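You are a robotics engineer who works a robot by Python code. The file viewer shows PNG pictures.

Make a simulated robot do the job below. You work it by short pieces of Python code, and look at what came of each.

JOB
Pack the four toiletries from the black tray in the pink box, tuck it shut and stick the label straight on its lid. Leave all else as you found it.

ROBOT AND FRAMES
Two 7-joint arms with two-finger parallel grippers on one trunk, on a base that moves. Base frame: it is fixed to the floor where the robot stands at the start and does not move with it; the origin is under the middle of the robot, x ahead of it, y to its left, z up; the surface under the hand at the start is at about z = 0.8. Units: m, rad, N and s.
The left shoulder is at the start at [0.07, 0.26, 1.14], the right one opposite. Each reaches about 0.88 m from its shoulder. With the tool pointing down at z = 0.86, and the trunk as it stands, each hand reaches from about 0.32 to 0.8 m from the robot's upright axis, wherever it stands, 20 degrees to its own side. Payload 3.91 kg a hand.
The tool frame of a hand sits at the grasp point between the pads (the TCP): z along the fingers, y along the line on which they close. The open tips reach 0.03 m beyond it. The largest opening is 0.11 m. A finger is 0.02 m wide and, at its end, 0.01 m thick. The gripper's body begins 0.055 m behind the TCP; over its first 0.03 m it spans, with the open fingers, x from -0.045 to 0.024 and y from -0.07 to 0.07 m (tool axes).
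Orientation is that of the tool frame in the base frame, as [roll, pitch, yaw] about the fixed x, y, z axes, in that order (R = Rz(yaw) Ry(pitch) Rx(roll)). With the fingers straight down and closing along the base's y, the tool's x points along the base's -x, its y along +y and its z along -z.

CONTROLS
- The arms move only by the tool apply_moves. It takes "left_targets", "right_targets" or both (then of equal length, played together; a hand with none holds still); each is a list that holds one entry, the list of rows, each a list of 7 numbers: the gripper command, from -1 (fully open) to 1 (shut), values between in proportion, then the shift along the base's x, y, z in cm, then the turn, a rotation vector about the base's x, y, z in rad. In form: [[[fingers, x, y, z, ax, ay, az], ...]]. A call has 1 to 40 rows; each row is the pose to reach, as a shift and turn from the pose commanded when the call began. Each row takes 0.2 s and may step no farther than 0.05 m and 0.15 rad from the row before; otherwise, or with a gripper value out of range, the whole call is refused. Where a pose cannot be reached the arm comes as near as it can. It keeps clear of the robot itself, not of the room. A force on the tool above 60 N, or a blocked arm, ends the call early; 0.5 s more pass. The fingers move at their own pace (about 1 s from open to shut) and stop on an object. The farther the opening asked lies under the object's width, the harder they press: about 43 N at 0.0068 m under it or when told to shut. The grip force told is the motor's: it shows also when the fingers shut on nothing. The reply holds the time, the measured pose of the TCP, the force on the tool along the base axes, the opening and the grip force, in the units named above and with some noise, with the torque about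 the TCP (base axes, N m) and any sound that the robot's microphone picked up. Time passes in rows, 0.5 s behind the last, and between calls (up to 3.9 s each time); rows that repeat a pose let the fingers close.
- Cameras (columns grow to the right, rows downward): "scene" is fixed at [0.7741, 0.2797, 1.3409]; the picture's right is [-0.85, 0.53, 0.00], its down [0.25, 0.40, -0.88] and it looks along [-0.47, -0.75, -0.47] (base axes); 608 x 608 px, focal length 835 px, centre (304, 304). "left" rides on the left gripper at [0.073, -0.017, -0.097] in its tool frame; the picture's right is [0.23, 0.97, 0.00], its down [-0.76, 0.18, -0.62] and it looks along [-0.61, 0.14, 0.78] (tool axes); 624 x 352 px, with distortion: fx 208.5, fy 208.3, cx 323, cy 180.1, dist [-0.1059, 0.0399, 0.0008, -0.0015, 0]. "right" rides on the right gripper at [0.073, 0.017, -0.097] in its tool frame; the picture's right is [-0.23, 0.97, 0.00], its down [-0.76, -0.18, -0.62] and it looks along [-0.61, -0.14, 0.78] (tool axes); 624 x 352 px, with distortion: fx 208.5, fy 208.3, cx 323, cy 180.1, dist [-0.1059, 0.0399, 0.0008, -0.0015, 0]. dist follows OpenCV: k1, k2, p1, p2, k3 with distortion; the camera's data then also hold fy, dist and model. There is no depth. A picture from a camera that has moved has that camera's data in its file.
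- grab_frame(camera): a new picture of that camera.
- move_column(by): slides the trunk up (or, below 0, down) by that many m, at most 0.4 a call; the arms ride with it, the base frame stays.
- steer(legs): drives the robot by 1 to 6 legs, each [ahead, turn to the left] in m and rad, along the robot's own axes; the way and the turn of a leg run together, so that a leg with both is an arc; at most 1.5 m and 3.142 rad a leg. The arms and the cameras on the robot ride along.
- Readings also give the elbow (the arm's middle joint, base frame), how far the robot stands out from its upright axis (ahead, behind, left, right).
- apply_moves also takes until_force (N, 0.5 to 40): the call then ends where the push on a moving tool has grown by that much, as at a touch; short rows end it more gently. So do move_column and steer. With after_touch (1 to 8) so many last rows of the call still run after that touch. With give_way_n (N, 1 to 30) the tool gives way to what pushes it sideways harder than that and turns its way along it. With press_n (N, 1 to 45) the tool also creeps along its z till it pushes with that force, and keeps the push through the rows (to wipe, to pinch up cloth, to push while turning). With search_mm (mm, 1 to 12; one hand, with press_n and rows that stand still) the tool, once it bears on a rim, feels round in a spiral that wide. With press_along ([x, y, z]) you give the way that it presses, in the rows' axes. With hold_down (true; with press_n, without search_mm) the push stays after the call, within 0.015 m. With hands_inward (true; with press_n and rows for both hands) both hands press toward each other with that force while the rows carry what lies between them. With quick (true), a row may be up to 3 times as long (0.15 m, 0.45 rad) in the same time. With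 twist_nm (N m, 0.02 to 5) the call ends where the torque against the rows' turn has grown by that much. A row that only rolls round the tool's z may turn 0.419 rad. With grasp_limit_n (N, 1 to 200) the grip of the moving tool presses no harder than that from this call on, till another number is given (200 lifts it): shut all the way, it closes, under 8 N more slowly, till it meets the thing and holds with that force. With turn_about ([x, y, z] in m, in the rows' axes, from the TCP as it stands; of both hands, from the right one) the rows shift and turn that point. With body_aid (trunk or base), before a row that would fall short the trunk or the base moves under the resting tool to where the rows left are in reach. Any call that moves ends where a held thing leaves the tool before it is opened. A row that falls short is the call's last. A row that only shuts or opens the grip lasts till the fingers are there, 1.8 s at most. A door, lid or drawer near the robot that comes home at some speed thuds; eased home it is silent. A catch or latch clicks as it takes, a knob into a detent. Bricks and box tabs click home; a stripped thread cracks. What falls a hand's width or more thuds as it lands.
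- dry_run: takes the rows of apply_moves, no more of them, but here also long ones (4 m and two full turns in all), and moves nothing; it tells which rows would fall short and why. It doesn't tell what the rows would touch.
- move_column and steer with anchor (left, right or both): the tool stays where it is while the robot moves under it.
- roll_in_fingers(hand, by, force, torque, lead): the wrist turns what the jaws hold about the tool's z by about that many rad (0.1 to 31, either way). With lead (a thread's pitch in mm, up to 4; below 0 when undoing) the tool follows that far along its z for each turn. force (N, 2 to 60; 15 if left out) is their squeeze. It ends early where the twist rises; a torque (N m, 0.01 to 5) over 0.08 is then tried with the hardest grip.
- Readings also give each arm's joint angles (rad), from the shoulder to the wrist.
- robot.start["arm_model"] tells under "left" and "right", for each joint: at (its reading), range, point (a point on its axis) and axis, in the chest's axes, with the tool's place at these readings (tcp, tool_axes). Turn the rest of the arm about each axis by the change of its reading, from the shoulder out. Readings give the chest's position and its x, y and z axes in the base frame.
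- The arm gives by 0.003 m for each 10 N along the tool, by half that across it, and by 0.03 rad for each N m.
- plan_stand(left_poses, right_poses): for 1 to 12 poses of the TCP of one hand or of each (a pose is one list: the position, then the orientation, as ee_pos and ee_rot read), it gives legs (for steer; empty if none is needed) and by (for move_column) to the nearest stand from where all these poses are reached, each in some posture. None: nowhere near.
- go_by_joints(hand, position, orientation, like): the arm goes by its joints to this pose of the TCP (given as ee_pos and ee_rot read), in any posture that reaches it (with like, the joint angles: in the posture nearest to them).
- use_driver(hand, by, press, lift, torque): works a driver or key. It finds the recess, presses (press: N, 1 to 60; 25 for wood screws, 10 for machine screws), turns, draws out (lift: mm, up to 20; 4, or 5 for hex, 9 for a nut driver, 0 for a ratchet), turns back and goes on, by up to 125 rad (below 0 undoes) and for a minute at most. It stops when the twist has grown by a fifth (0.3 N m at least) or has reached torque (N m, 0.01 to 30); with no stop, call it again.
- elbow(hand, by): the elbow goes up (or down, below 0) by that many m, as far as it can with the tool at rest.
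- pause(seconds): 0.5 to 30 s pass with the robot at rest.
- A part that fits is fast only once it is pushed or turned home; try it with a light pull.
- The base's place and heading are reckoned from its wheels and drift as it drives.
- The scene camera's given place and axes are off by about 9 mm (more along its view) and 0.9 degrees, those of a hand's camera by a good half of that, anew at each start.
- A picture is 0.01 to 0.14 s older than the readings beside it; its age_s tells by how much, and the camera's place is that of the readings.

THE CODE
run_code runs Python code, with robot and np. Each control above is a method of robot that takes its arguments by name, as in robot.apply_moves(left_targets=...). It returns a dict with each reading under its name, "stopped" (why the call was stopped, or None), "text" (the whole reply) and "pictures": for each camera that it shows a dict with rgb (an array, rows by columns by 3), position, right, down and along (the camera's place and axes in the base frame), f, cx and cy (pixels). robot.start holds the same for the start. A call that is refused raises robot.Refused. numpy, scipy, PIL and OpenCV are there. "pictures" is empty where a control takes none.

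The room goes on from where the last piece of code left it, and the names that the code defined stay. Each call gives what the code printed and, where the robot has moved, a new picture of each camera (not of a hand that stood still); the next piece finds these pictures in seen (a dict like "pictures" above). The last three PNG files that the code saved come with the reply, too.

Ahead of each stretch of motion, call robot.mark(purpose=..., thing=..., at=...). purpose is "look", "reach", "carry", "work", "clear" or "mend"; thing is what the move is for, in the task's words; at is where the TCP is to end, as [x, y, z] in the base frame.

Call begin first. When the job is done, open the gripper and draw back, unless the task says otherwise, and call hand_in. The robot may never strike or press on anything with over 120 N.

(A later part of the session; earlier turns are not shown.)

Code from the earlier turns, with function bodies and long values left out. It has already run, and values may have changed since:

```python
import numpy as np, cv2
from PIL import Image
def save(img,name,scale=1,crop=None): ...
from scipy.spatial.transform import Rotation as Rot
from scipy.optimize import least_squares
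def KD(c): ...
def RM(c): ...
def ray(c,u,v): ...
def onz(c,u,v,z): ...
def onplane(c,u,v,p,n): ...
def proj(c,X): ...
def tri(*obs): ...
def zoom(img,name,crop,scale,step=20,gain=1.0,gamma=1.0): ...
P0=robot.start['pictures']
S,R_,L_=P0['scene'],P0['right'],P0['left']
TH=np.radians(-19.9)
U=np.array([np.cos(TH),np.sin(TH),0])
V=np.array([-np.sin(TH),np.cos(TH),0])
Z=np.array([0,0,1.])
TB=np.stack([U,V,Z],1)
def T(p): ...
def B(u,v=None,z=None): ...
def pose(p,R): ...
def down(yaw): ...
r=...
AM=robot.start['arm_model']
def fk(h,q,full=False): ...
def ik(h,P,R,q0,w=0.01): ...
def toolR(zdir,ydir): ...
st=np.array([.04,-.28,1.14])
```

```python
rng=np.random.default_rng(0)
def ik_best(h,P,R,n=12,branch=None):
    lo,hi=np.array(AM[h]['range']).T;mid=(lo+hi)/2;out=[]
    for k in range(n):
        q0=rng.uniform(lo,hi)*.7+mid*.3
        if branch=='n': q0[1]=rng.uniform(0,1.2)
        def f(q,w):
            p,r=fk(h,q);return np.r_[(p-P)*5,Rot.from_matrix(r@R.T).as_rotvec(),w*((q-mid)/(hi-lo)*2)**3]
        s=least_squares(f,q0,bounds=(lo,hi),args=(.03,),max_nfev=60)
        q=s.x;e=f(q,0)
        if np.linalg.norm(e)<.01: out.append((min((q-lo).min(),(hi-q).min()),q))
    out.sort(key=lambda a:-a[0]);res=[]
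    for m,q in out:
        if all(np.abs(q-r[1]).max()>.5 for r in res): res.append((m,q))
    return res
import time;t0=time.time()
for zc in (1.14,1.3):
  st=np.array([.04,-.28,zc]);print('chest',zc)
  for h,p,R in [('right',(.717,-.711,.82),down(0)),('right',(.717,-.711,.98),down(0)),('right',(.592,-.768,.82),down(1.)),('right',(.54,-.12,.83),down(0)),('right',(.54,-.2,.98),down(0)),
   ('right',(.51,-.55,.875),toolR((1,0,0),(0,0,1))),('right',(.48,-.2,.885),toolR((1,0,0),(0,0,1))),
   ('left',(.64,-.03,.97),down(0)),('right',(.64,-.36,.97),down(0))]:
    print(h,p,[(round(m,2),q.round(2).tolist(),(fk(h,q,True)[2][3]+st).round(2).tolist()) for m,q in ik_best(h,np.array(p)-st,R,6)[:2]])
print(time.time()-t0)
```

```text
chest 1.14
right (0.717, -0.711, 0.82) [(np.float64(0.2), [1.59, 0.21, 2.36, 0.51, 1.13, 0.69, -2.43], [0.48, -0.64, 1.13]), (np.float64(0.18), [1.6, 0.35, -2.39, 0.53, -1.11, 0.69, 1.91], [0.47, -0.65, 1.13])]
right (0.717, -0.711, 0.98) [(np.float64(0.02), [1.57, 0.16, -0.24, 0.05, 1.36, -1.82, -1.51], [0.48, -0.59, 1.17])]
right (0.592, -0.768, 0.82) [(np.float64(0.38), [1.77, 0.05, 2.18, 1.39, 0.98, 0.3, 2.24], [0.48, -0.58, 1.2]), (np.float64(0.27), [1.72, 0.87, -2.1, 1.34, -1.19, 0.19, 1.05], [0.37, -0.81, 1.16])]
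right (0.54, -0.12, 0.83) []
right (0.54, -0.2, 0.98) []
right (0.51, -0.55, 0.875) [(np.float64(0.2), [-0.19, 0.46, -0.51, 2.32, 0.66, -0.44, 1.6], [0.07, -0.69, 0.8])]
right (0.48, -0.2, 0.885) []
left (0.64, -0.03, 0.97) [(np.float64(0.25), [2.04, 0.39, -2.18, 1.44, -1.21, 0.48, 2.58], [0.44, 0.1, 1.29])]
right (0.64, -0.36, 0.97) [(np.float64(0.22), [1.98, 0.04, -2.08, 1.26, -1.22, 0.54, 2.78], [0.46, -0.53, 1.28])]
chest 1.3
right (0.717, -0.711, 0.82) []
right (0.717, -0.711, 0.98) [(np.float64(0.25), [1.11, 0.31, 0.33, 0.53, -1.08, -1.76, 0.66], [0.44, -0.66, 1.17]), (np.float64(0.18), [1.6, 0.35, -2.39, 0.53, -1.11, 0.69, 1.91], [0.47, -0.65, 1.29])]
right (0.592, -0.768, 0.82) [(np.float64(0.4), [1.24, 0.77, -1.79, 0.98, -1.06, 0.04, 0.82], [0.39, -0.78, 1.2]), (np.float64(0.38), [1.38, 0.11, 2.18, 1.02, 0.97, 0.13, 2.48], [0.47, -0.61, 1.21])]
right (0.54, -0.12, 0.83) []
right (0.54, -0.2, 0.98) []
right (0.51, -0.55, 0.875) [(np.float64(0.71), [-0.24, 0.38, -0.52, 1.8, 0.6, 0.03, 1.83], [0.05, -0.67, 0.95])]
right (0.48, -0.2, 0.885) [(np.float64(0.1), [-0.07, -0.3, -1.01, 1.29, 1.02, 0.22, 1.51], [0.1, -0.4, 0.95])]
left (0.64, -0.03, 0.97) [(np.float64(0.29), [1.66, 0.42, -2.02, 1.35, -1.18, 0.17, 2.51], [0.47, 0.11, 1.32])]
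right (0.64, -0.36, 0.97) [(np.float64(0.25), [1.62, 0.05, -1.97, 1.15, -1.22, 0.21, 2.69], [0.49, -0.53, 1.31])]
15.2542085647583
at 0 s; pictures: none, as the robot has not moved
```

```python
def skew(a): return np.array([[0,-a[2],a[1]],[a[2],0,-a[0]],[-a[1],a[0],0]])
_M={}
for h in AM:
    m=AM[h];ax=np.array(m['axis']);ax/=np.linalg.norm(ax,axis=1)[:,None]
    ta=Rot.from_matrix(np.array(m['tool_axes']).T).as_matrix()
    _M[h]=dict(ax=ax,pt=np.array(m['point']),K=[skew(a) for a in ax],at=np.array(m['at']),tcp=np.array(m['tcp']),ta=ta,lo=np.array(m['range'])[:,0],hi=np.array(m['range'])[:,1])
def fkv(h,Q):
    m=_M[h];n=len(Q);Rr=np.tile(np.eye(3),(n,1,1));t=np.zeros((n,3));A=[];Pp=[]
    for i in range(7):
        A.append(Rr@m['ax'][i]);Pp.append(Rr@m['pt'][i]+t)
        d=(Q[:,i]-m['at'][i])[:,None,None];K=m['K'][i]
        Ri=np.eye(3)+np.sin(d)*K+(1-np.cos(d))*(K@K)
        t=np.einsum('nij,nj->ni',Rr,m['pt'][i]-Ri@m['pt'][i])+t;Rr=Rr@Ri
    P=Rr@m['tcp']+t;A=np.stack(A,2);Pp=np.stack(Pp,2)
    J=np.concatenate([np.cross(A,P[:,:,None]-Pp,axis=1),A],1)
    return P,Rr@m['ta'],J,Pp
def ikv(h,Pt,Rt,Q,it=60):
    m=_M[h];lo,hi=m['lo'],m['hi'];Q=Q.copy()
    for k in range(it):
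        P,R,J,Pp=fkv(h,Q)
        e=np.concatenate([(Pt-P)*3,Rot.from_matrix(Rt@R.transpose(0,2,1)).as_rotvec()],1);J=J.copy();J[:,:3]*=3
        nr=np.linalg.norm(e,axis=1,keepdims=True);e2=e*np.minimum(1,.4/(nr+1e-9))
        Ji=J.transpose(0,2,1)@np.linalg.inv(J@J.transpose(0,2,1)+np.eye(6)*(2e-3 if k<it-8 else 1e-5))
        g=(np.exp(-(Q-lo)/.2)-np.exp(-(hi-Q)/.2))*(.3 if k<it-8 else 0)
        dq=np.einsum('nij,nj->ni',Ji,e2-np.einsum('nij,nj->ni',J,g))+g
        Q=np.clip(Q+np.clip(dq,-.4,.4),lo,hi)
    P,R,J,Pp=fkv(h,Q);err=np.linalg.norm(Pt-P,axis=1)*5+Rot.from_matrix(Rt@R.transpose(0,2,1)).magnitude()
    return Q,err,np.minimum(Q-lo,hi-Q).min(1),Pp
seedR=np.array([[1.9,.4,-2.,1.4,-1.,.3,1.9],[1.,.6,-1.,1.4,-1.,-.5,1.5],[0,.4,-.5,1.8,.6,0,1.6],[1.9,.4,-2.,1.4,-1.,.3,-1.]])
def Rz(a): return Rot.from_euler('z',a).as_matrix()
def Ry(a): return Rot.from_euler('y',a).as_matrix()
def Rx(a): return Rot.from_euler('x',a).as_matrix()
keys=[('right',(.717,-.711,.82),down(0)),('right',(.70,-.711,.95),down(0)),('right',(.592,-.768,.82),down(.5)),('right',(.54,-.15,.83),down(0)),('right',(.54,-.15,.95),down(0)),('right',(.54,-.25,.83),down(0)),
   ('right',(.51,-.55,.875),toolR((1,0,-.2),(0,0,1))),('right',(.49,-.2,.885),toolR((1,0,-.2),(0,0,1))),
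   ('left',(.64,-.03,.97),down(0)),('right',(.64,-.36,.97),down(0)),('left',(.54,-.2,.88),down(0))]
import itertools
stands=list(itertools.product([0.0,.06],[-.2,-.26,-.32],[0,.17,.35,.5],[1.14,1.22,1.3]))
tab=[]
for h,p,R in keys:
    Pt=[];Rt=[];Q=[]
    for (u0,v0,hd,zc) in stands:
        for s in seedR:
            Pt.append(Rz(-hd)@(np.array(p)-[u0,v0,zc]));Rt.append(Rz(-hd)@R);Q.append(s)
    Q,err,mg,_=ikv(h,np.array(Pt),np.array(Rt),np.array(Q))
    sc=np.where(err<.01,mg,-err).reshape(len(stands),-1).max(1);tab.append(sc)
tab=np.array(tab).T
for i in np.argsort(-tab.min(1))[:25]: print(stands[i],tab[i].round(2))
```

```text
(0.06, -0.26, 0.17, 1.3) [0.5  0.33 0.54 0.14 0.17 0.11 0.5  0.19 0.34 0.1  0.18]
(0.06, -0.2, 0.17, 1.3) [0.14 0.32 0.56 0.14 0.16 0.07 0.54 0.3  0.32 0.16 0.14]
(0.06, -0.2, 0.17, 1.22) [0.4  0.21 0.39 0.13 0.21 0.05 0.27 0.24 0.31 0.11 0.05]
(0.06, -0.32, 0.17, 1.3) [0.48 0.34 0.53 0.07 0.04 0.16 0.49 0.06 0.35 0.07 0.2 ]
(0.06, -0.26, 0.17, 1.22) [0.39 0.23 0.39 0.14 0.22 0.11 0.22 0.14 0.33 0.04 0.04]
(0.06, -0.2, 0.17, 1.14) [0.28 0.1  0.22 0.19 0.24 0.11 0.04 0.12 0.3  0.1  0.05]
(0.0, -0.26, 0.17, 1.14) [0.04 0.09 0.27 0.1  0.14 0.05 0.11 0.06 0.21 0.23 0.17]
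(0.06, -0.2, 0, 1.14) [0.03 0.1  0.29 0.11 0.17 0.05 0.11 0.11 0.22 0.21 0.12]
(0.0, -0.32, 0.17, 1.22) [0.17 0.24 0.39 0.01 0.06 0.06 0.33 0.05 0.29 0.21 0.26]
(0.06, -0.32, 0.17, 1.22) [0.39 0.26 0.39 0.04 0.07 0.13 0.21 0.03 0.33 0.01 0.07]
(0.06, -0.26, 0, 1.22) [0.23 0.26 0.4  0.07 0.01 0.04 0.29 0.12 0.31 0.17 0.03]
(0.06, -0.26, 0.35, 1.3) [0.54 0.29 0.65 0.14 0.27 0.09 0.47 0.2  0.19 0.   0.05]
(0.06, -0.26, 0, 1.14) [ 0.3   0.18  0.3  -0.02  0.03  0.1   0.07  0.02  0.29  0.16  0.06]
(0.06, -0.32, 0.35, 1.22) [ 0.39  0.17  0.38  0.22  0.31  0.22  0.15  0.05  0.31 -0.02  0.22]
(0.06, -0.32, 0.5, 1.22) [ 0.39  0.55  0.72  0.3   0.4   0.29  0.13  0.07 -0.02  0.    0.01]
(0.06, -0.32, 0.35, 1.3) [ 0.52  0.3   0.61  0.17  0.25  0.13  0.44  0.09  0.3  -0.04  0.2 ]
(0.06, -0.26, 0.17, 1.14) [ 0.29  0.14  0.23  0.2   0.25  0.17 -0.05  0.03  0.31  0.03  0.02]
(0.0, -0.32, 0.17, 1.14) [ 0.29  0.16  0.28  0.07  0.03  0.09  0.1  -0.06  0.2   0.21  0.19]
(0.06, -0.26, 0.35, 1.22) [ 0.39  0.33  0.4   0.23  0.33  0.18  0.18  0.15  0.21 -0.07  0.08]
(0.06, -0.32, 0.5, 1.3) [ 0.58  0.32  0.74  0.21  0.34  0.18  0.42  0.11 -0.11 -0.04 -0.07]
(0.06, -0.32, 0.17, 1.14) [ 0.31  0.18  0.25  0.06  0.09  0.2  -0.09 -0.13  0.31  0.    0.  ]
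(0.06, -0.26, 0.35, 1.14) [ 0.24  0.36  0.58  0.3   0.35  0.27 -0.22  0.05  0.2  -0.08  0.09]
(0.0, -0.26, 0.17, 1.22) [-0.22  0.23  0.39  0.11  0.11  0.02  0.34  0.16  0.3   0.24  0.23]
(0.06, -0.2, 0.35, 1.14) [ 0.24  0.37  0.54  0.29  0.34  0.21  0.01  0.13  0.08  0.01 -0.24]
(0.06, -0.2, 0, 1.22) [-0.27  0.24  0.39  0.05  0.13  0.    0.33  0.23  0.23  0.22  0.07]
at 0 s; pictures: none, as the robot has not moved
```

```python
LAST={}
def show(r,hands=('left','right')):
    LAST['r']=r
    print('t',r['time_s'],'stopped:',r['stopped'])
    for h in hands:
        print(' ',h,'T',T(r[h+'_ee_pos']).round(4),'rot',r[h+'_ee_rot'],'F',T(r[h+'_contact_force']).round(1),'tq',r[h+'_torque'],'open',r[h+'_opening'],'gf',r[h+'_gripper_force'],'q',np.round(r[h+'_joint angles'],2))
    known=('time_s','left_','right_','trunk travel','robot x','stands out','chest')
    for l in r['text'].split('\n'):
        if l and not l.startswith(known): print('  >',l)
robot.mark(purpose='reach',thing='toiletries in the black tray',at=[0.30,-0.85,1.0])
r=robot.move_column(by=0.14);show(r)
r=robot.steer(legs=[[0,-1.745]]);show(r);print(r['robot x, y, heading'],r['stands out'])
```

```text
t 2.3 stopped: None
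  left T [0.4399 0.1275 1.1803] rot [3.14, -0.002, -3.141] F [-0.4 -0.5  0. ] tq [-0.04, 0.0, -0.03] open 0.1098 gf 0.1 q [ 2.44 -0.17 -2.23  1.73 -0.62  0.73 -2.74]
  right T [ 0.532  -0.2931  1.1001] rot [3.139, -0.002, 3.14] F [0.3 0.9 0. ] tq [0.01, -0.01, 0.01] open 0.1099 gf 0.0 q [-0.46  2.34  0.11  2.15 -0.82  0.33  2.51]
t 7.0 stopped: None
  left T [ 0.0689 -0.4528  1.1805] rot [-3.141, 0.001, 1.437] F [ 0.5 -0.7  1. ] tq [0.01, 0.01, -0.02] open 0.1098 gf 0.0 q [ 2.44 -0.17 -2.23  1.72 -0.62  0.73 -2.75]
  right T [-0.3596 -0.4877  1.0998] rot [3.141, 0.002, 1.44] F [0.1 0.6 0.1] tq [0.0, -0.04, 0.0] open 0.1099 gf 0.0 q [-0.46  2.34  0.11  2.15 -0.82  0.33  2.51]
[-0.0037, -0.0038, -1.703] [0.51, 0.284, 0.326, 0.613]
at 7 s; pictures: scene, right, left
```

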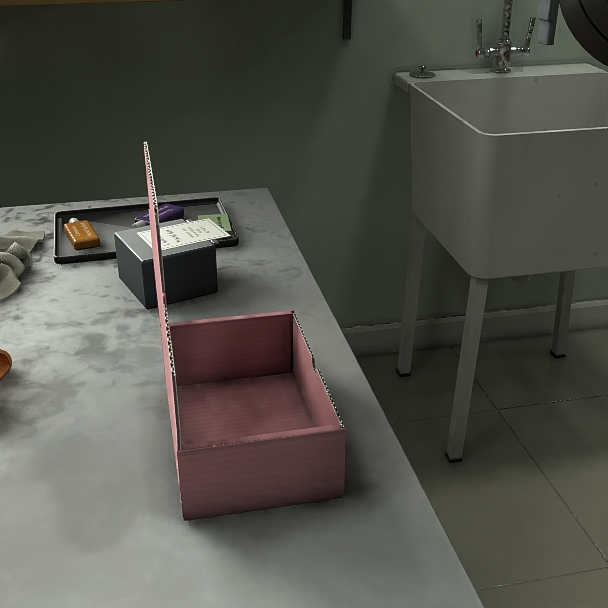

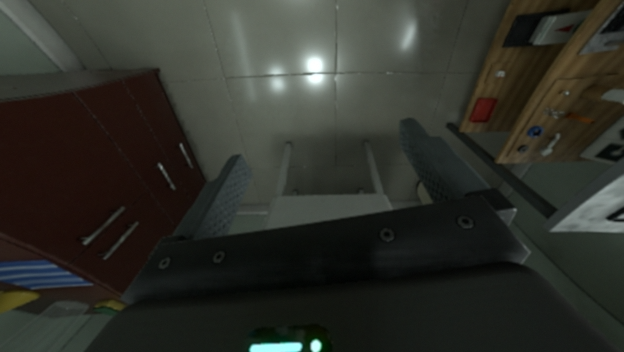

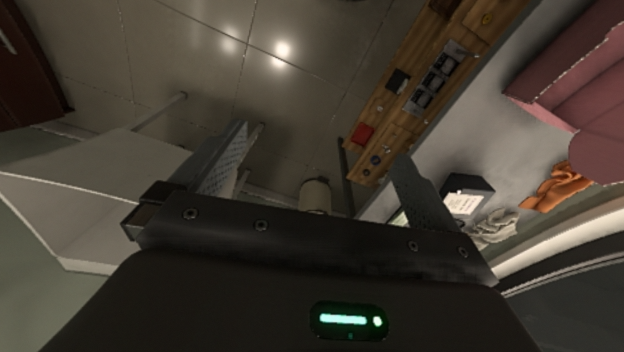

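```python
P1=dict(seen)
L1,R1,S1=P1['left'],P1['right'],P1['scene']
zoom(L1['rgb'],'l1.png',(320,0,624,300),4,gamma=.7)
zoom(R1['rgb'],'r1.png',(0,0,624,352),2,gamma=.6)
zoom(S1['rgb'],'s1.png',(110,185,260,315),8,step=10,gamma=.8)
print('shelf corner',[T(tri((L1,342,145),(R1,459,131))[0]),tri((L1,342,145),(R1,459,131))[1]])
print('leg foot',T(onz(L1,340,139,0)),T(onz(R1,450,125,0)))
print('cab corner',T(onz(R1,159,69,0)),T(onz(R1,204,175,0)),T(onz(L1,74,110,0)))
print('sink leg',T(onz(R1,366,143,0)),T(onz(L1,262,125,0)))
```

```text
shelf corner [array([ 0.4136, -0.9078,  0.1332]), [0.0032, 0.0032]]
leg foot [ 0.4226 -0.9297  0.    ] [ 0.4352 -0.9335  0.    ]
cab corner [-1.2437 -0.5827  0.    ] [-1.2536 -1.3022  0.    ] [-1.2355 -1.4666  0.    ]
sink leg [-0.0887 -1.062   0.    ] [-0.0878 -1.0563  0.    ]
at 7 s; pictures: l1.png, r1.png, s1.png
```

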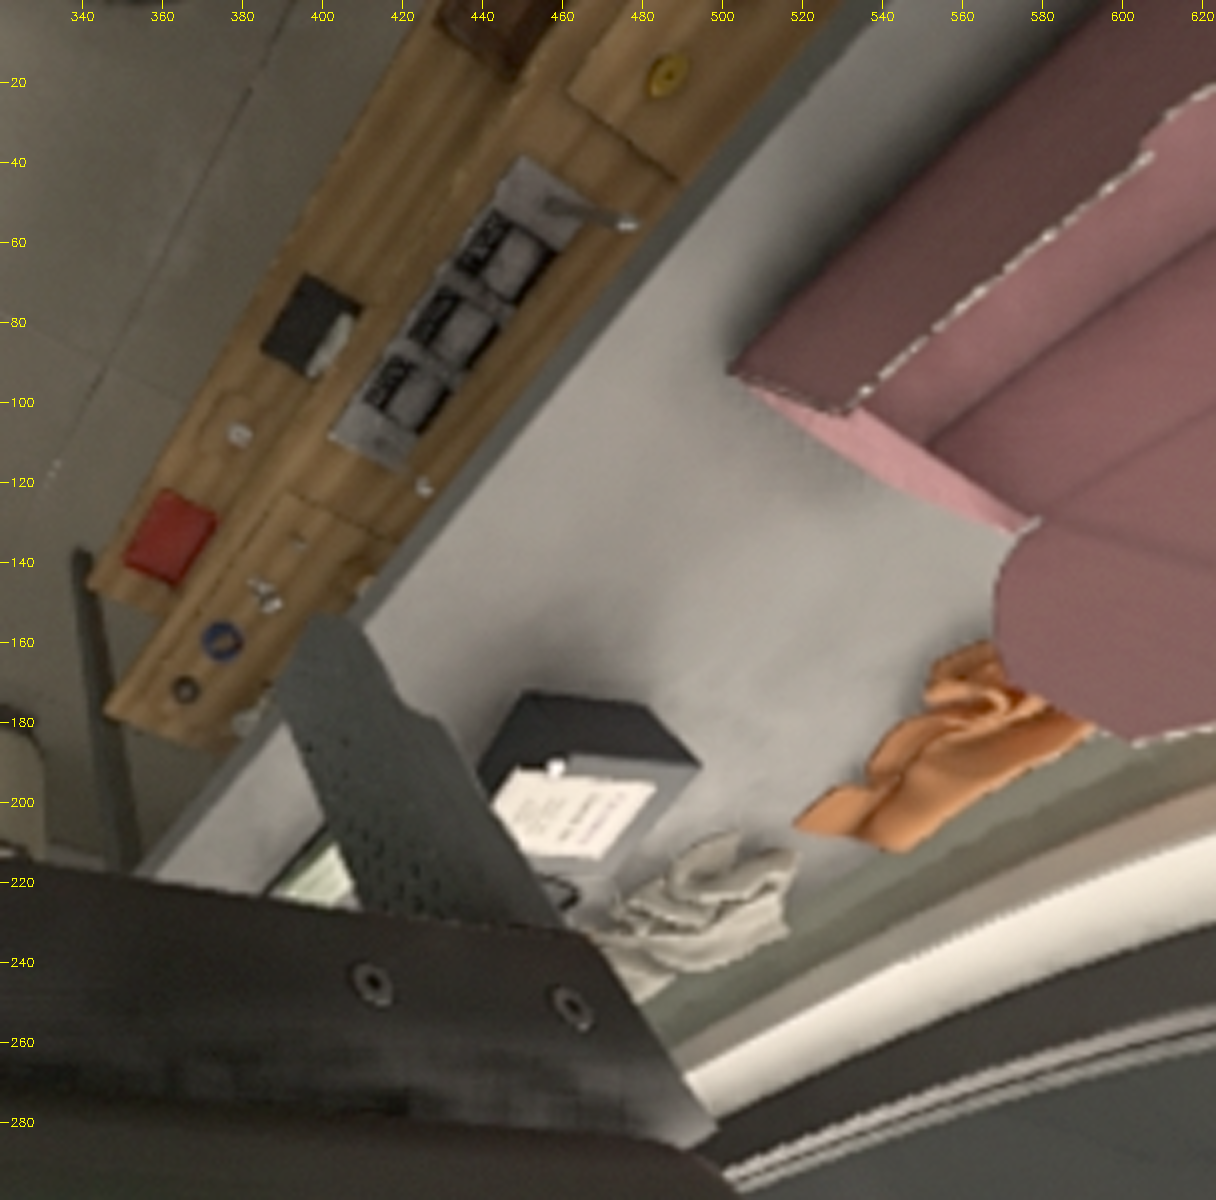

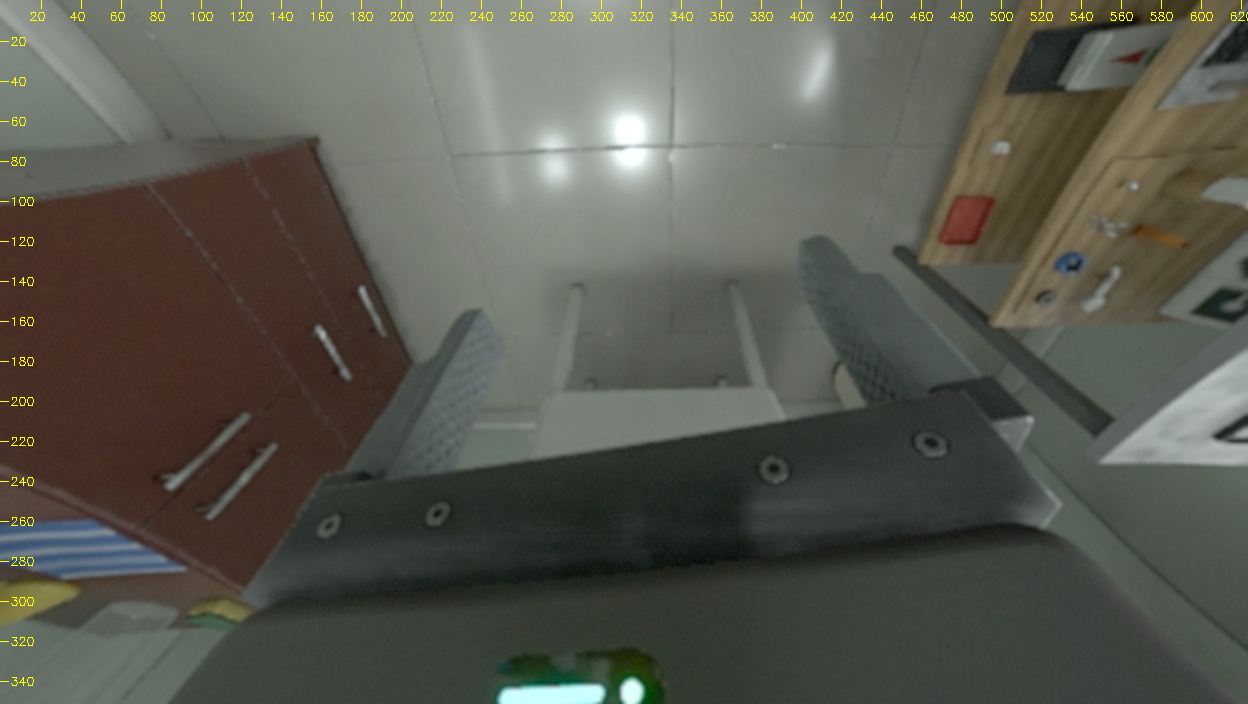

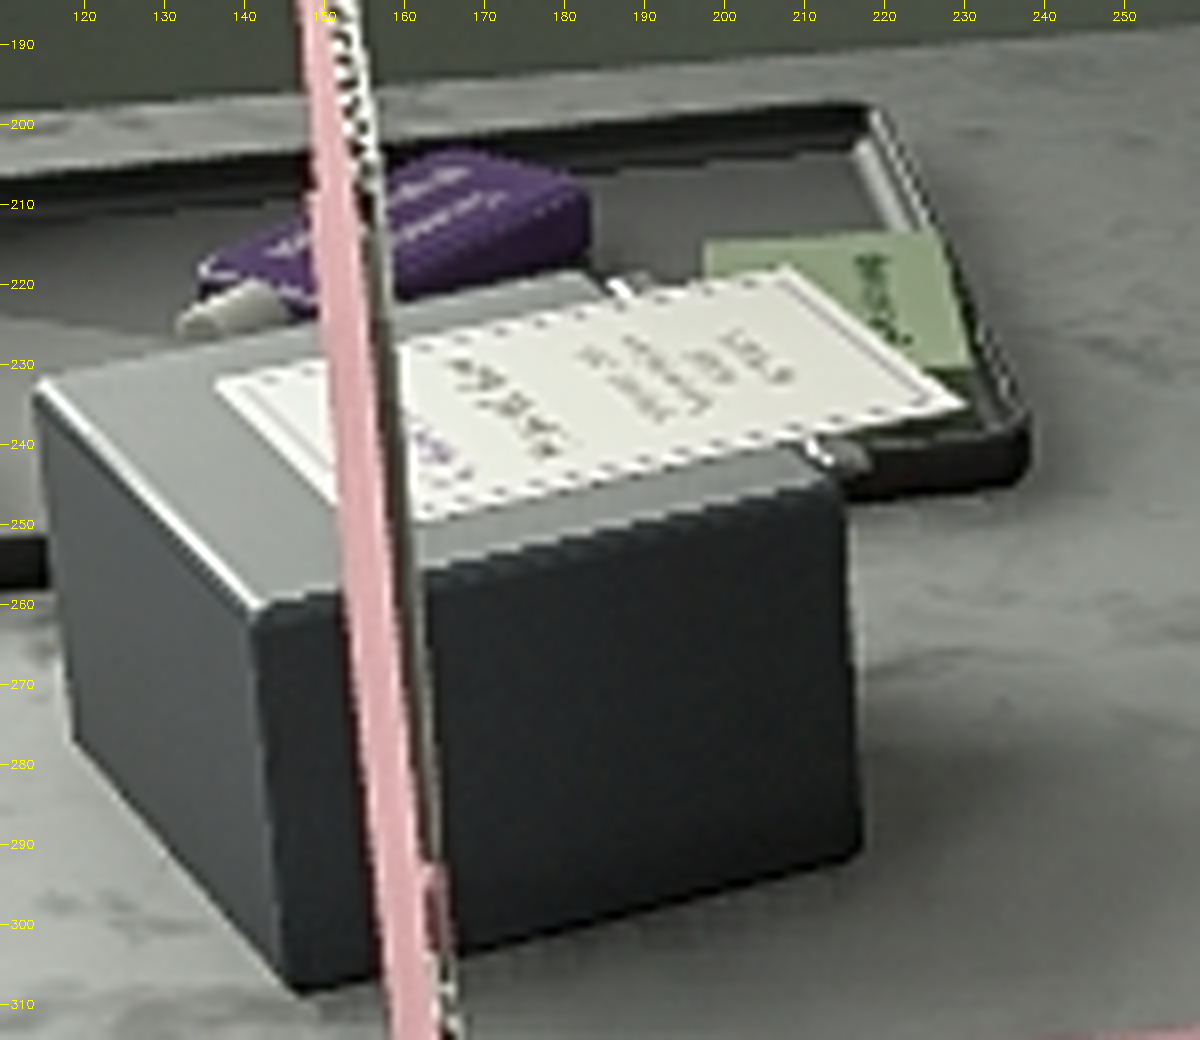

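```python
r=robot.steer(legs=[[0.06,-0.21],[0.2,0],[0,1.37],[0.035,0.39]]);show(r);print(r['robot x, y, heading'],r['stands out'],T(r['chest position']))
```

```text
t 14.1 stopped: None
  left T [ 0.4963 -0.2034  1.1815] rot [3.14, 0.0, 2.987] F [-0.3  0.2 -0.4] tq [0.01, -0.04, 0.0] open 0.1098 gf 0.0 q [ 2.44 -0.17 -2.23  1.72 -0.62  0.74 -2.75]
  right T [ 0.5221 -0.6319  1.0995] rot [-3.141, 0.0, 2.986] F [-0.  -0.9  0.1] tq [-0.01, 0.0, -0.03] open 0.1099 gf 0.0 q [-0.46  2.34  0.12  2.15 -0.82  0.33  2.51]
[-0.0525, -0.2584, -0.152] [0.507, 0.284, 0.324, 0.616] [ 0.0432 -0.2621  1.278 ]
at 14 s; pictures: scene, right, left
```

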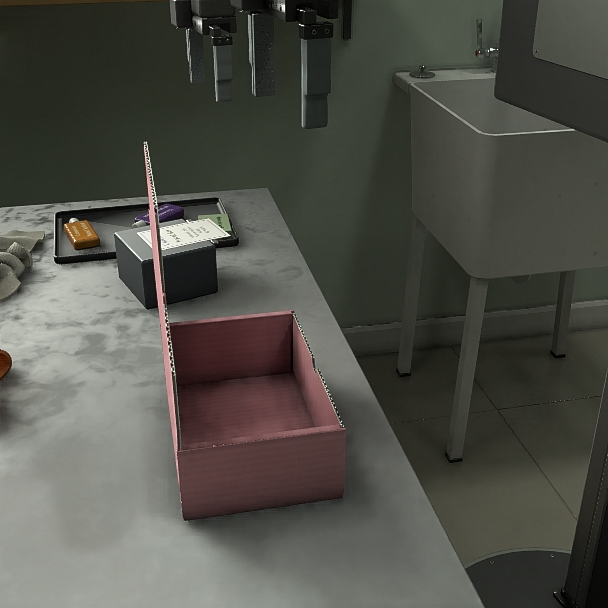

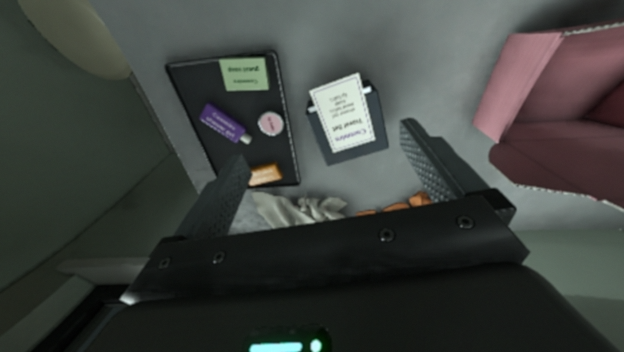

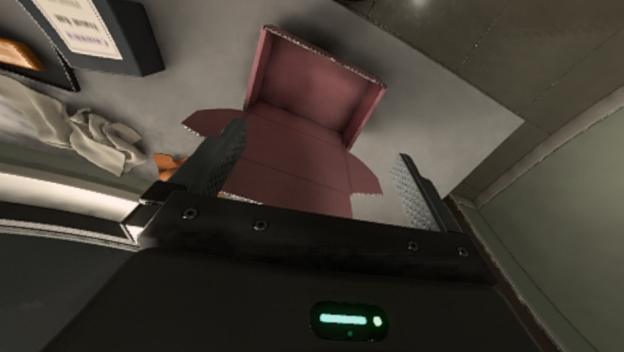

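```python
P2=dict(seen)
L2,R2,S2=P2['left'],P2['right'],P2['scene']
def rect(c,name,o,ex,ey,xr,yr,ppm=3000,step=.02,gamma=.8,ret=False):
    # image columns along ex (xr), rows along ey (yr); table coordinates
    xs=np.arange(xr[0],xr[1],np.sign(xr[1]-xr[0])/ppm);ys=np.arange(yr[0],yr[1],np.sign(yr[1]-yr[0])/ppm)
    X,Y=np.meshgrid(xs,ys);Pt=np.array(o,float)+X[...,None]*np.array(ex,float)+Y[...,None]*np.array(ey,float)
    Pc=(Pt.reshape(-1,3)@TB.T-c['position'])@RM(c);K,D=KD(c)
    x=Pc[:,0]/Pc[:,2];y=Pc[:,1]/Pc[:,2];r2=x*x+y*y;k=1+D[0]*r2+D[1]*r2*r2
    uu=(x*k+2*D[2]*x*y+D[3]*(r2+2*x*x))*K[0,0]+K[0,2];vv=(y*k+D[2]*(r2+2*y*y)+2*D[3]*x*y)*K[1,1]+K[1,2]
    uu[Pc[:,2]<=0]=-9
    a=cv2.remap(np.asarray(c['rgb']),uu.reshape(X.shape).astype(np.float32),vv.reshape(X.shape).astype(np.float32),cv2.INTER_CUBIC)
    a=((a/255.)**gamma*255).astype(np.uint8)
    raw=a.copy()
    if step:
        ov=a.copy()
        for g in np.arange(np.ceil(min(xr)/step)*step,max(xr),step):
            i=int(round(abs(g-xr[0])*ppm));cv2.line(ov,(i,0),(i,a.shape[0]),(0,255,255),1)
        for g in np.arange(np.ceil(min(yr)/step)*step,max(yr),step):
            i=int(round(abs(g-yr[0])*ppm));cv2.line(ov,(0,i),(a.shape[1],i),(0,255,255),1)
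        a=cv2.addWeighted(a,.8,ov,.2,0)
        for g in np.arange(np.ceil(min(xr)/step)*step,max(xr),step):
            i=int(round(abs(g-xr[0])*ppm));cv2.putText(a,'%.2f'%g,(i-18,12),0,.38,(255,255,0),1)
        for g in np.arange(np.ceil(min(yr)/step)*step,max(yr),step):
            i=int(round(abs(g-yr[0])*ppm));cv2.putText(a,'%.2f'%g,(2,i+4),0,.38,(255,255,0),1)
    if name: Image.fromarray(a).save(name)
    if ret: return raw
def top(c,name,z,vr,ur,**k): return rect(c,name,(0,0,z),(0,1,0),(1,0,0),(max(vr),min(vr)),(max(ur),min(ur)),**k)
top(R2,'r1.png',.825,(-.44,-.88),(.44,.80),ppm=2800)
zoom(R2['rgb'],'r2.png',(150,40,410,210),5,gamma=.8)
rect(L2,'l1.png',(.613,0,0),(0,1,0),(0,0,1),(.04,-.42),(1.14,.78),ppm=2600)
```

```text
at 14 s; pictures: r1.png, r2.png, l1.png
```

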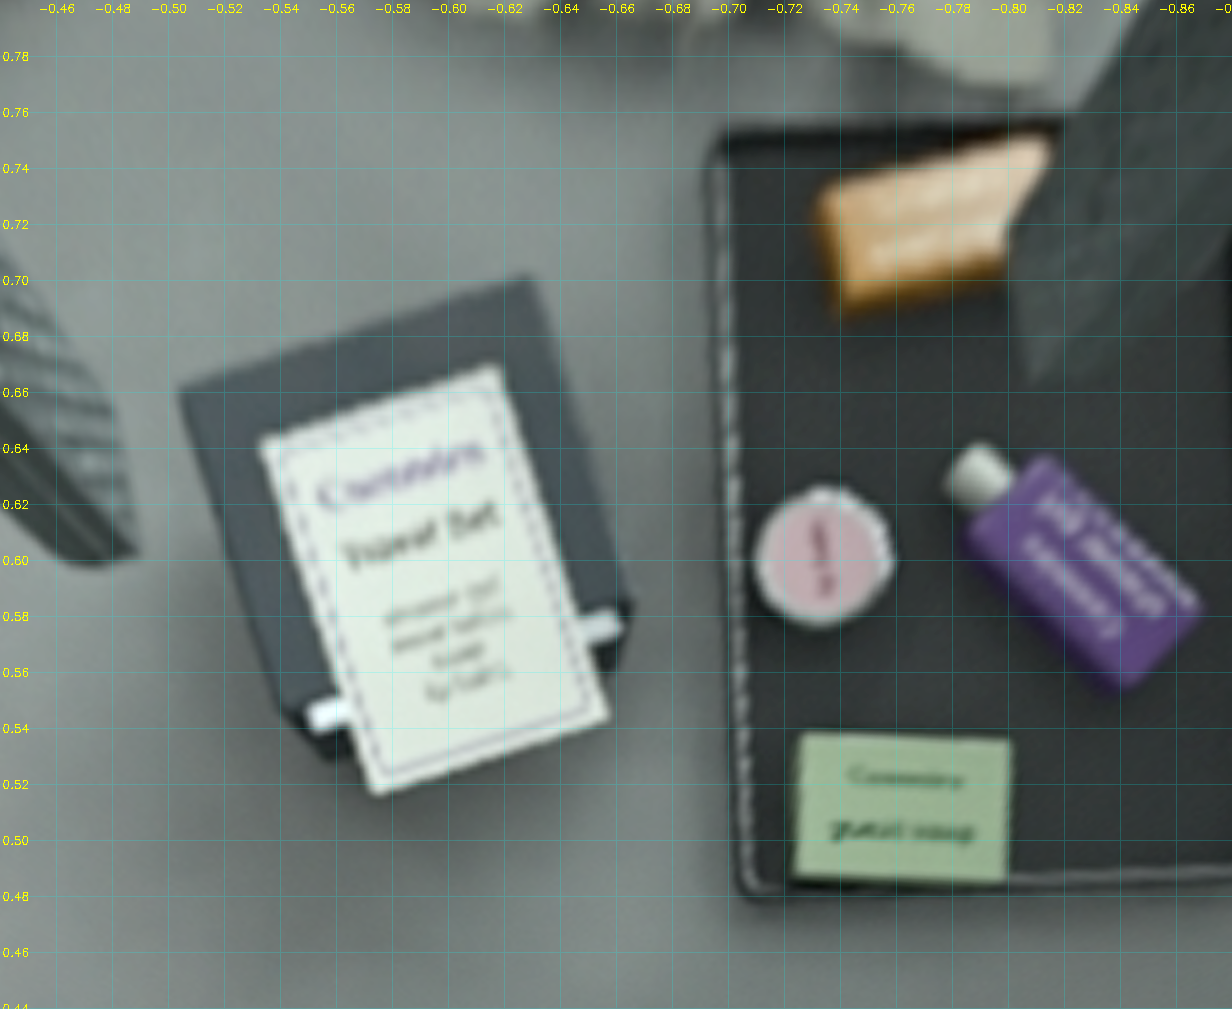

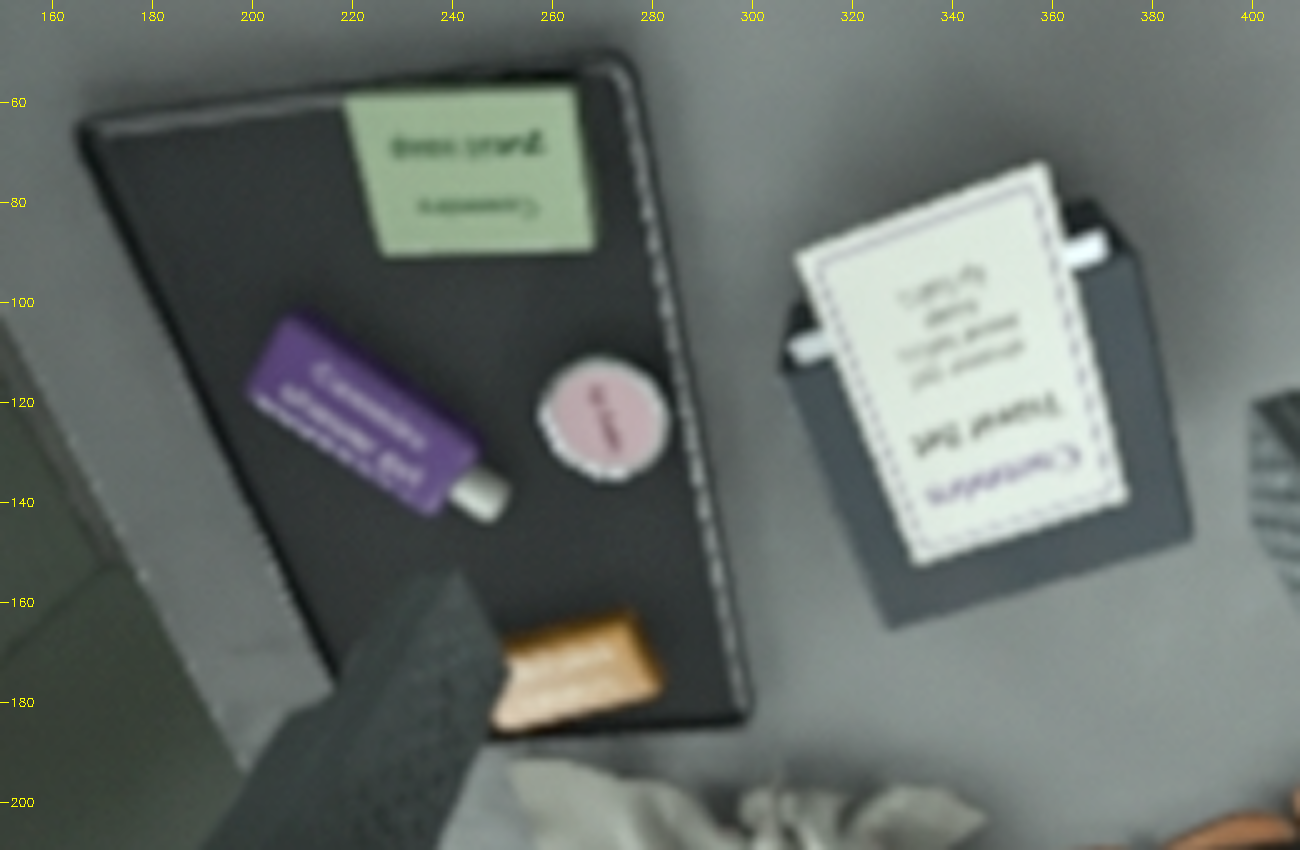

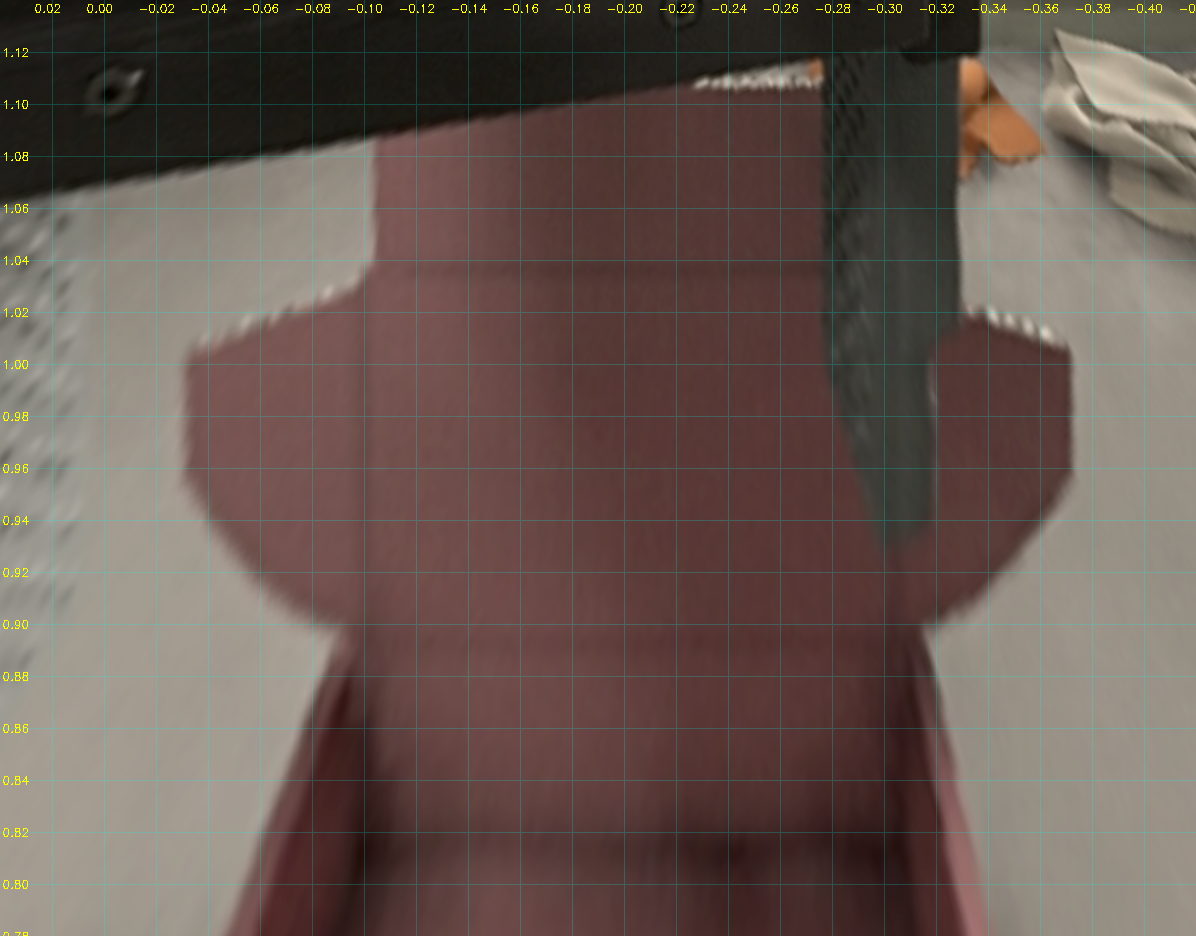

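```python
def chestT():
    r=LAST['r'];return T(r['chest position']),TB.T@np.array(r['chest axes']).T
print(chestT())
def dn(yaw=0,lean=0,side=0):
    # table frame; lean>0: tips ahead of the wrist; side>0: tips to the left of the wrist
    return Rz(np.radians(yaw))@Ry(-np.radians(lean))@Rx(np.radians(side))@down(0)
def reach(h,poses,dz=0,seeds=None):
    c,Rc=chestT();c=c+[0,0,dz];seeds=seedR if seeds is None else np.array(seeds);n=len(seeds)
    Pt=np.repeat([Rc.T@(np.array(p)-c) for p,R in poses],n,0);Rt=np.repeat([Rc.T@R for p,R in poses],n,0)
    Q,err,mg,Pp=ikv(h,Pt,Rt,np.tile(seeds,(len(poses),1)),it=80)
    sc=np.where(err<.01,mg,-err).reshape(-1,n);out=[]
    for i in range(len(poses)):
        k=i*n+sc[i].argmax();out.append((sc[i].max(),Q[k],Rc@Pp[k][:,3]+c))
    return out
ps=[((.505,-.762,.95),dn(0,12)),((.505,-.762,.837),dn(0,12)),((.56,-.2,.837),dn(0,12)),((.53,-.2,.96),dn(0,12)),((.535,-.14,.837),dn(0,0)),((.535,-.14,.96),dn(0,0)),((.535,-.26,.837),dn(0,0)),((.6,-.734,.837),dn(90,0)),((.595,-.826,.837),dn(43,0)),((.72,-.765,.837),dn(104,0)),((.72,-.765,.837),dn(-76,0)),((.72,-.765,.93),dn(-76,0))]
for dz in (0,-.06):
    print(dz)
    for (p,R),(m,q,e) in zip(ps,reach('right',ps,dz)): print(p,round(m,2),q.round(2),e.round(2))
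```

```text
(array([ 0.0432, -0.2621,  1.278 ]), array([[ 0.9817, -0.1905, -0.0008],
       [ 0.1905,  0.9817, -0.0017],
       [ 0.0011,  0.0015,  1.    ]]))
0
(0.505, -0.762, 0.95) 0.52 [-0.33  1.84 -0.27  2.   -0.74 -0.13  2.19] [ 0.29 -0.85  1.35]
(0.505, -0.762, 0.837) 0.72 [ 1.09  1.47 -1.75  1.79 -0.73 -0.27  1.99] [ 0.29 -0.86  1.24]
(0.56, -0.2, 0.837) 0.22 [ 0.4  -0.09 -0.61  1.56  0.03 -1.79  0.78] [ 0.32 -0.42  0.94]
(0.53, -0.2, 0.96) 0.29 [ 1.82 -0.06 -2.16  1.79 -1.02 -0.07 -2.71] [ 0.51 -0.39  1.36]
(0.535, -0.14, 0.837) 0.14 [ 0.47 -0.26 -0.6   1.34  0.22 -1.87  0.62] [ 0.32 -0.36  0.97]
(0.535, -0.14, 0.96) 0.18 [ 1.83 -0.19 -2.24  1.48 -0.87  0.32 -2.82] [ 0.5  -0.34  1.36]
(0.535, -0.26, 0.837) 0.05 [ 1.61  0.04 -2.37  1.62 -0.77  0.01 -2.96] [ 0.53 -0.42  1.27]
(0.6, -0.734, 0.837) 0.46 [ 1.37  1.11 -1.95  1.35 -1.01  0.03  0.46] [ 0.41 -0.79  1.23]
(0.595, -0.826, 0.837) 0.47 [ 1.32  1.16 -1.93  1.09 -1.    0.17  1.01] [ 0.39 -0.8   1.22]
(0.72, -0.765, 0.837) 0.15 [ 1.32  0.63 -2.42  0.37 -0.82  0.76  0.1 ] [ 0.5  -0.65  1.18]
(0.72, -0.765, 0.837) 0.51 [ 0.8   0.56  0.42  0.58 -0.61 -1.5   1.44] [ 0.44 -0.66  1.08]
(0.72, -0.765, 0.93) 0.26 [ 0.94  0.6   0.57  0.59 -1.16 -1.75  1.89] [ 0.46 -0.68  1.12]
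-0.06
(0.505, -0.762, 0.95) 0.46 [ 0.01  1.83 -0.36  2.05 -0.98 -0.05  2.21] [ 0.26 -0.86  1.3 ]
(0.505, -0.762, 0.837) 0.53 [ 1.29  1.55 -1.76  1.9  -0.94 -0.25  2.04] [ 0.27 -0.87  1.2 ]
(0.56, -0.2, 0.837) 0.16 [ 1.69 -0.08 -2.26  1.61 -0.93 -0.1  -2.85] [ 0.52 -0.38  1.25]
(0.53, -0.2, 0.96) 0.33 [ 1.97 -0.05 -2.13  1.85 -1.01  0.05 -2.67] [ 0.5  -0.39  1.35]
(0.535, -0.14, 0.837) 0.13 [ 1.69 -0.22 -2.29  1.38 -0.85  0.25 -2.87] [ 0.5  -0.33  1.24]
(0.535, -0.14, 0.96) 0.21 [ 1.97 -0.18 -2.21  1.53 -0.88  0.42 -2.79] [ 0.48 -0.35  1.34]
(0.535, -0.26, 0.837) 0.09 [ 1.73  0.08 -2.3   1.73 -0.84  0.05 -2.91] [ 0.53 -0.44  1.26]
(0.6, -0.734, 0.837) 0.35 [ 1.58  1.16 -2.04  1.46 -1.11  0.05  0.51] [ 0.4  -0.8   1.21]
(0.595, -0.826, 0.837) 0.35 [ 1.54  1.22 -2.02  1.21 -1.12  0.15  1.04] [ 0.38 -0.81  1.2 ]
(0.72, -0.765, 0.837) 0.32 [ 1.47  0.72 -2.24  0.53 -1.07  0.57 -0.07] [ 0.5  -0.67  1.17]
(0.72, -0.765, 0.837) 0.37 [ 0.88  0.59  0.5   0.59 -1.01 -1.64  1.77] [ 0.45 -0.68  1.04]
(0.72, -0.765, 0.93) 0.07 [ 1.62  0.77 -2.01  0.52 -1.39  0.36  2.87] [ 0.49 -0.69  1.22]
at 14 s; pictures: none, as the robot has not moved
```

```python
def family(h,p,R,dz=0,n=60,q3s=np.arange(-2.4,1.3,.3),quiet=False):
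    c,Rc=chestT();c=c+[0,0,dz];Pt=Rc.T@(np.array(p)-c);Rt=Rc.T@R;m=_M[h]
    lo,hi=m['lo']-.5,m['hi']+.5
    Q=np.array([[q1,.3,q3,1.4,0,-.5,q7] for q3 in q3s for q1 in (0,1.5) for q7 in (0,2.)])
    for k in range(50):
        P,Rr,J,Pp=fkv(h,Q);J=J.copy();J[:,:,2]=0
        e=np.concatenate([(Pt-P)*3,Rot.from_matrix(Rt@Rr.transpose(0,2,1)).as_rotvec()],1);J[:,:3]*=3
        e=e*np.minimum(1,.5/(np.linalg.norm(e,axis=1,keepdims=True)+1e-9))
        Q=Q+np.clip(np.einsum('nij,nj->ni',J.transpose(0,2,1)@np.linalg.inv(J@J.transpose(0,2,1)+np.eye(6)*1e-3),e),-.4,.4)
        Q[:,:6]=np.clip(Q[:,:6],lo[:6],hi[:6])
    P,Rr,J,Pp=fkv(h,Q);err=np.linalg.norm(Pt-P,axis=1)*5+Rot.from_matrix(Rt@Rr.transpose(0,2,1)).magnitude()
    Q[:,6]=(Q[:,6]+np.pi)%(2*np.pi)-np.pi
    mg=np.minimum(Q-m['lo'],m['hi']-Q).min(1);sc=np.where(err<.01,mg,-9).reshape(len(q3s),-1);out=[]
    for i in range(len(q3s)):
        k=i*4+sc[i].argmax()
        if sc[i].max()>-.1:
            out.append((sc[i].max(),Q[k],Rc@Pp[k][:,3]+c))
            if not quiet: print('   ',round(sc[i].max(),2),Q[k].round(2),(Rc@Pp[k][:,3]+c).round(2))
    return out
for p,R,n in [((.545,-.2,.837),dn(0,15),'box l15'),((.53,-.2,.95),dn(0,15),'box hi l15'),((.545,-.2,.837),dn(0,15,10),'box l15 s10'),((.545,-.15,.837),dn(0,15),'box left l15'),((.505,-.762,.837),dn(0,15),'soap'),((.535,-.15,.837),dn(90,0),'box y90'),((.535,-.25,.837),dn(90,0),'box y90 r')]:
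    print(n);family('right',p,R)
```

```text
box l15
    0.17 [ 1.61 -0.16 -2.4   1.57 -0.83 -0.21 -2.78] [ 0.51 -0.35  1.27]
    0.06 [ 1.45 -0.03 -2.1   1.53 -1.09 -0.35 -2.95] [ 0.52 -0.4   1.22]
    -0.08 [ 1.28  0.05 -1.8   1.48 -1.32 -0.53 -3.09] [ 0.51 -0.42  1.16]
    -0.08 [ 1.11  0.07 -1.5   1.42 -1.52 -0.72  3.08] [ 0.49 -0.43  1.11]
    0.12 [ 0.6   0.   -1.2   1.48  1.29 -1.89  0.08] [ 0.38 -0.43  0.97]
    0.21 [ 0.45 -0.   -0.9   1.6   0.55 -1.79  0.54] [ 0.33 -0.44  0.95]
    0.22 [ 0.36 -0.07 -0.6   1.62 -0.22 -1.78  1.  ] [ 0.31 -0.43  0.93]
    0.17 [ 0.35 -0.21 -0.3   1.55 -0.98 -1.83  1.47] [ 0.3  -0.39  0.94]
box hi l15
    0.17 [ 1.94 -0.2  -2.4   1.83 -0.76 -0.06 -2.58] [ 0.49 -0.34  1.39]
    0.3 [ 1.75 -0.05 -2.1   1.79 -1.12 -0.17 -2.7 ] [ 0.52 -0.39  1.33]
    0.03 [ 1.55  0.04 -1.8   1.75 -1.44 -0.31 -2.79] [ 0.53 -0.42  1.26]
box l15 s10
    0.12 [ 1.6  -0.04 -2.4   1.67 -0.65 -0.34 -2.88] [ 0.53 -0.4   1.27]
    -0.05 [ 1.44  0.1  -2.1   1.64 -0.89 -0.44 -3.05] [ 0.53 -0.44  1.21]
    -0.08 [ 1.27  0.17 -1.8   1.61 -1.11 -0.57  3.08] [ 0.52 -0.47  1.16]
    0.05 [ 1.09  0.2  -1.5   1.57 -1.3  -0.71  2.95] [ 0.5  -0.48  1.11]
    -0.01 [ 0.91  0.17 -1.2   1.53 -1.48 -0.88  2.83] [ 0.47 -0.48  1.06]
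    0.2 [ 0.43 -0.06 -0.9   1.58  1.27 -1.73 -0.17] [ 0.32 -0.42  0.94]
    0.32 [ 0.28 -0.08 -0.6   1.69  0.3  -1.67  0.48] [ 0.28 -0.43  0.92]
    0.23 [ 0.26 -0.17 -0.3   1.67 -0.59 -1.68  1.07] [ 0.27 -0.41  0.93]
    0.01 [ 0.34 -0.31 -0.    1.54 -1.46 -1.76  1.66] [ 0.29 -0.36  0.95]
box left l15
    0.12 [ 1.59 -0.28 -2.4   1.41 -0.84 -0.11 -2.78] [ 0.49 -0.31  1.26]
    0.03 [ 1.44 -0.16 -2.1   1.36 -1.09 -0.28 -2.97] [ 0.5  -0.35  1.21]
    -0.01 [ 1.12 -0.07 -1.5   1.24 -1.47 -0.72  3.02] [ 0.48 -0.38  1.12]
    -0.08 [ 0.65 -0.19 -1.2   1.21  1.54 -1.85 -0.18] [ 0.37 -0.36  0.99]
    0.26 [ 0.48 -0.11 -0.9   1.46  0.45 -1.75  0.64] [ 0.34 -0.4   0.96]
    0.23 [ 0.43 -0.17 -0.6   1.46 -0.45 -1.75  1.25] [ 0.32 -0.39  0.95]
    0.07 [ 0.5  -0.3  -0.3   1.27 -1.4  -1.82  1.95] [ 0.33 -0.35  0.98]
soap
    0.17 [ 1.62  1.46 -2.4   1.83 -0.57 -0.29  2.  ] [ 0.3  -0.86  1.26]
    0.47 [ 1.36  1.48 -2.1   1.82 -0.61 -0.3   1.98] [ 0.29 -0.86  1.25]
    0.69 [ 1.1   1.49 -1.8   1.82 -0.65 -0.31  1.97] [ 0.28 -0.86  1.24]
    0.69 [ 0.82  1.49 -1.5   1.82 -0.67 -0.31  1.95] [ 0.28 -0.86  1.24]
    0.7 [ 0.55  1.49 -1.2   1.82 -0.7  -0.32  1.94] [ 0.27 -0.86  1.23]
    0.7 [ 0.29  1.47 -0.9   1.81 -0.74 -0.33  1.92] [ 0.27 -0.86  1.22]
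    0.67 [ 0.04  1.44 -0.6   1.81 -0.79 -0.35  1.9 ] [ 0.26 -0.86  1.21]
    0.58 [-0.17  1.38 -0.3   1.8  -0.89 -0.37  1.86] [ 0.25 -0.86  1.19]
    0.38 [-0.27  1.23 -0.    1.78 -1.08 -0.45  1.77] [ 0.23 -0.85  1.15]
    0.05 [-0.21  0.97  0.3   1.73 -1.42 -0.61  1.64] [ 0.21 -0.82  1.07]
    0.1 [ 0.08  0.27  0.6   1.79  0.96 -1.91 -1.32] [ 0.24 -0.61  0.92]
    0.16 [ 0.19  0.1   0.9   1.84  0.33 -1.85 -1.02] [ 0.26 -0.55  0.91]
    0.16 [ 0.33  0.02  1.2   1.84 -0.3  -1.85 -0.73] [ 0.3  -0.51  0.92]
box y90
    0.16 [ 1.59 -0.24 -2.4   1.3  -0.76  0.21  1.82] [ 0.5  -0.33  1.26]
    0.25 [ 1.45 -0.15 -2.1   1.23 -1.05  0.05  1.62] [ 0.5  -0.35  1.22]
    0.18 [ 1.31 -0.1  -1.8   1.16 -1.28 -0.16  1.45] [ 0.5  -0.37  1.17]
    0.0 [ 1.17 -0.08 -1.5   1.08 -1.46 -0.4   1.32] [ 0.49 -0.38  1.13]
    0.07 [ 0.43 -0.33 -0.3   1.34 -0.51 -1.9  -0.47] [ 0.31 -0.34  0.97]
    -0.03 [ 0.5  -0.43 -0.    1.19 -1.19 -1.98 -0.  ] [ 0.32 -0.31  0.99]
box y90 r
    0.17 [ 1.62  0.   -2.4   1.6  -0.74  0.03  1.78] [ 0.53 -0.41  1.27]
    0.44 [ 1.47  0.12 -2.1   1.55 -1.03 -0.09  1.63] [ 0.53 -0.45  1.23]
    0.19 [ 1.31  0.18 -1.8   1.5  -1.28 -0.24  1.51] [ 0.53 -0.47  1.17]
    -0.04 [ 1.15  0.19 -1.5   1.45 -1.5  -0.41  1.42] [ 0.51 -0.48  1.13]
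    0.02 [ 0.3  -0.17 -0.3   1.64 -0.17 -1.98 -0.88] [ 0.28 -0.4   0.93]
    -0.02 [ 0.3  -0.32 -0.    1.6  -0.75 -2.03 -0.58] [ 0.27 -0.36  0.95]
at 14 s; pictures: none, as the robot has not moved
```

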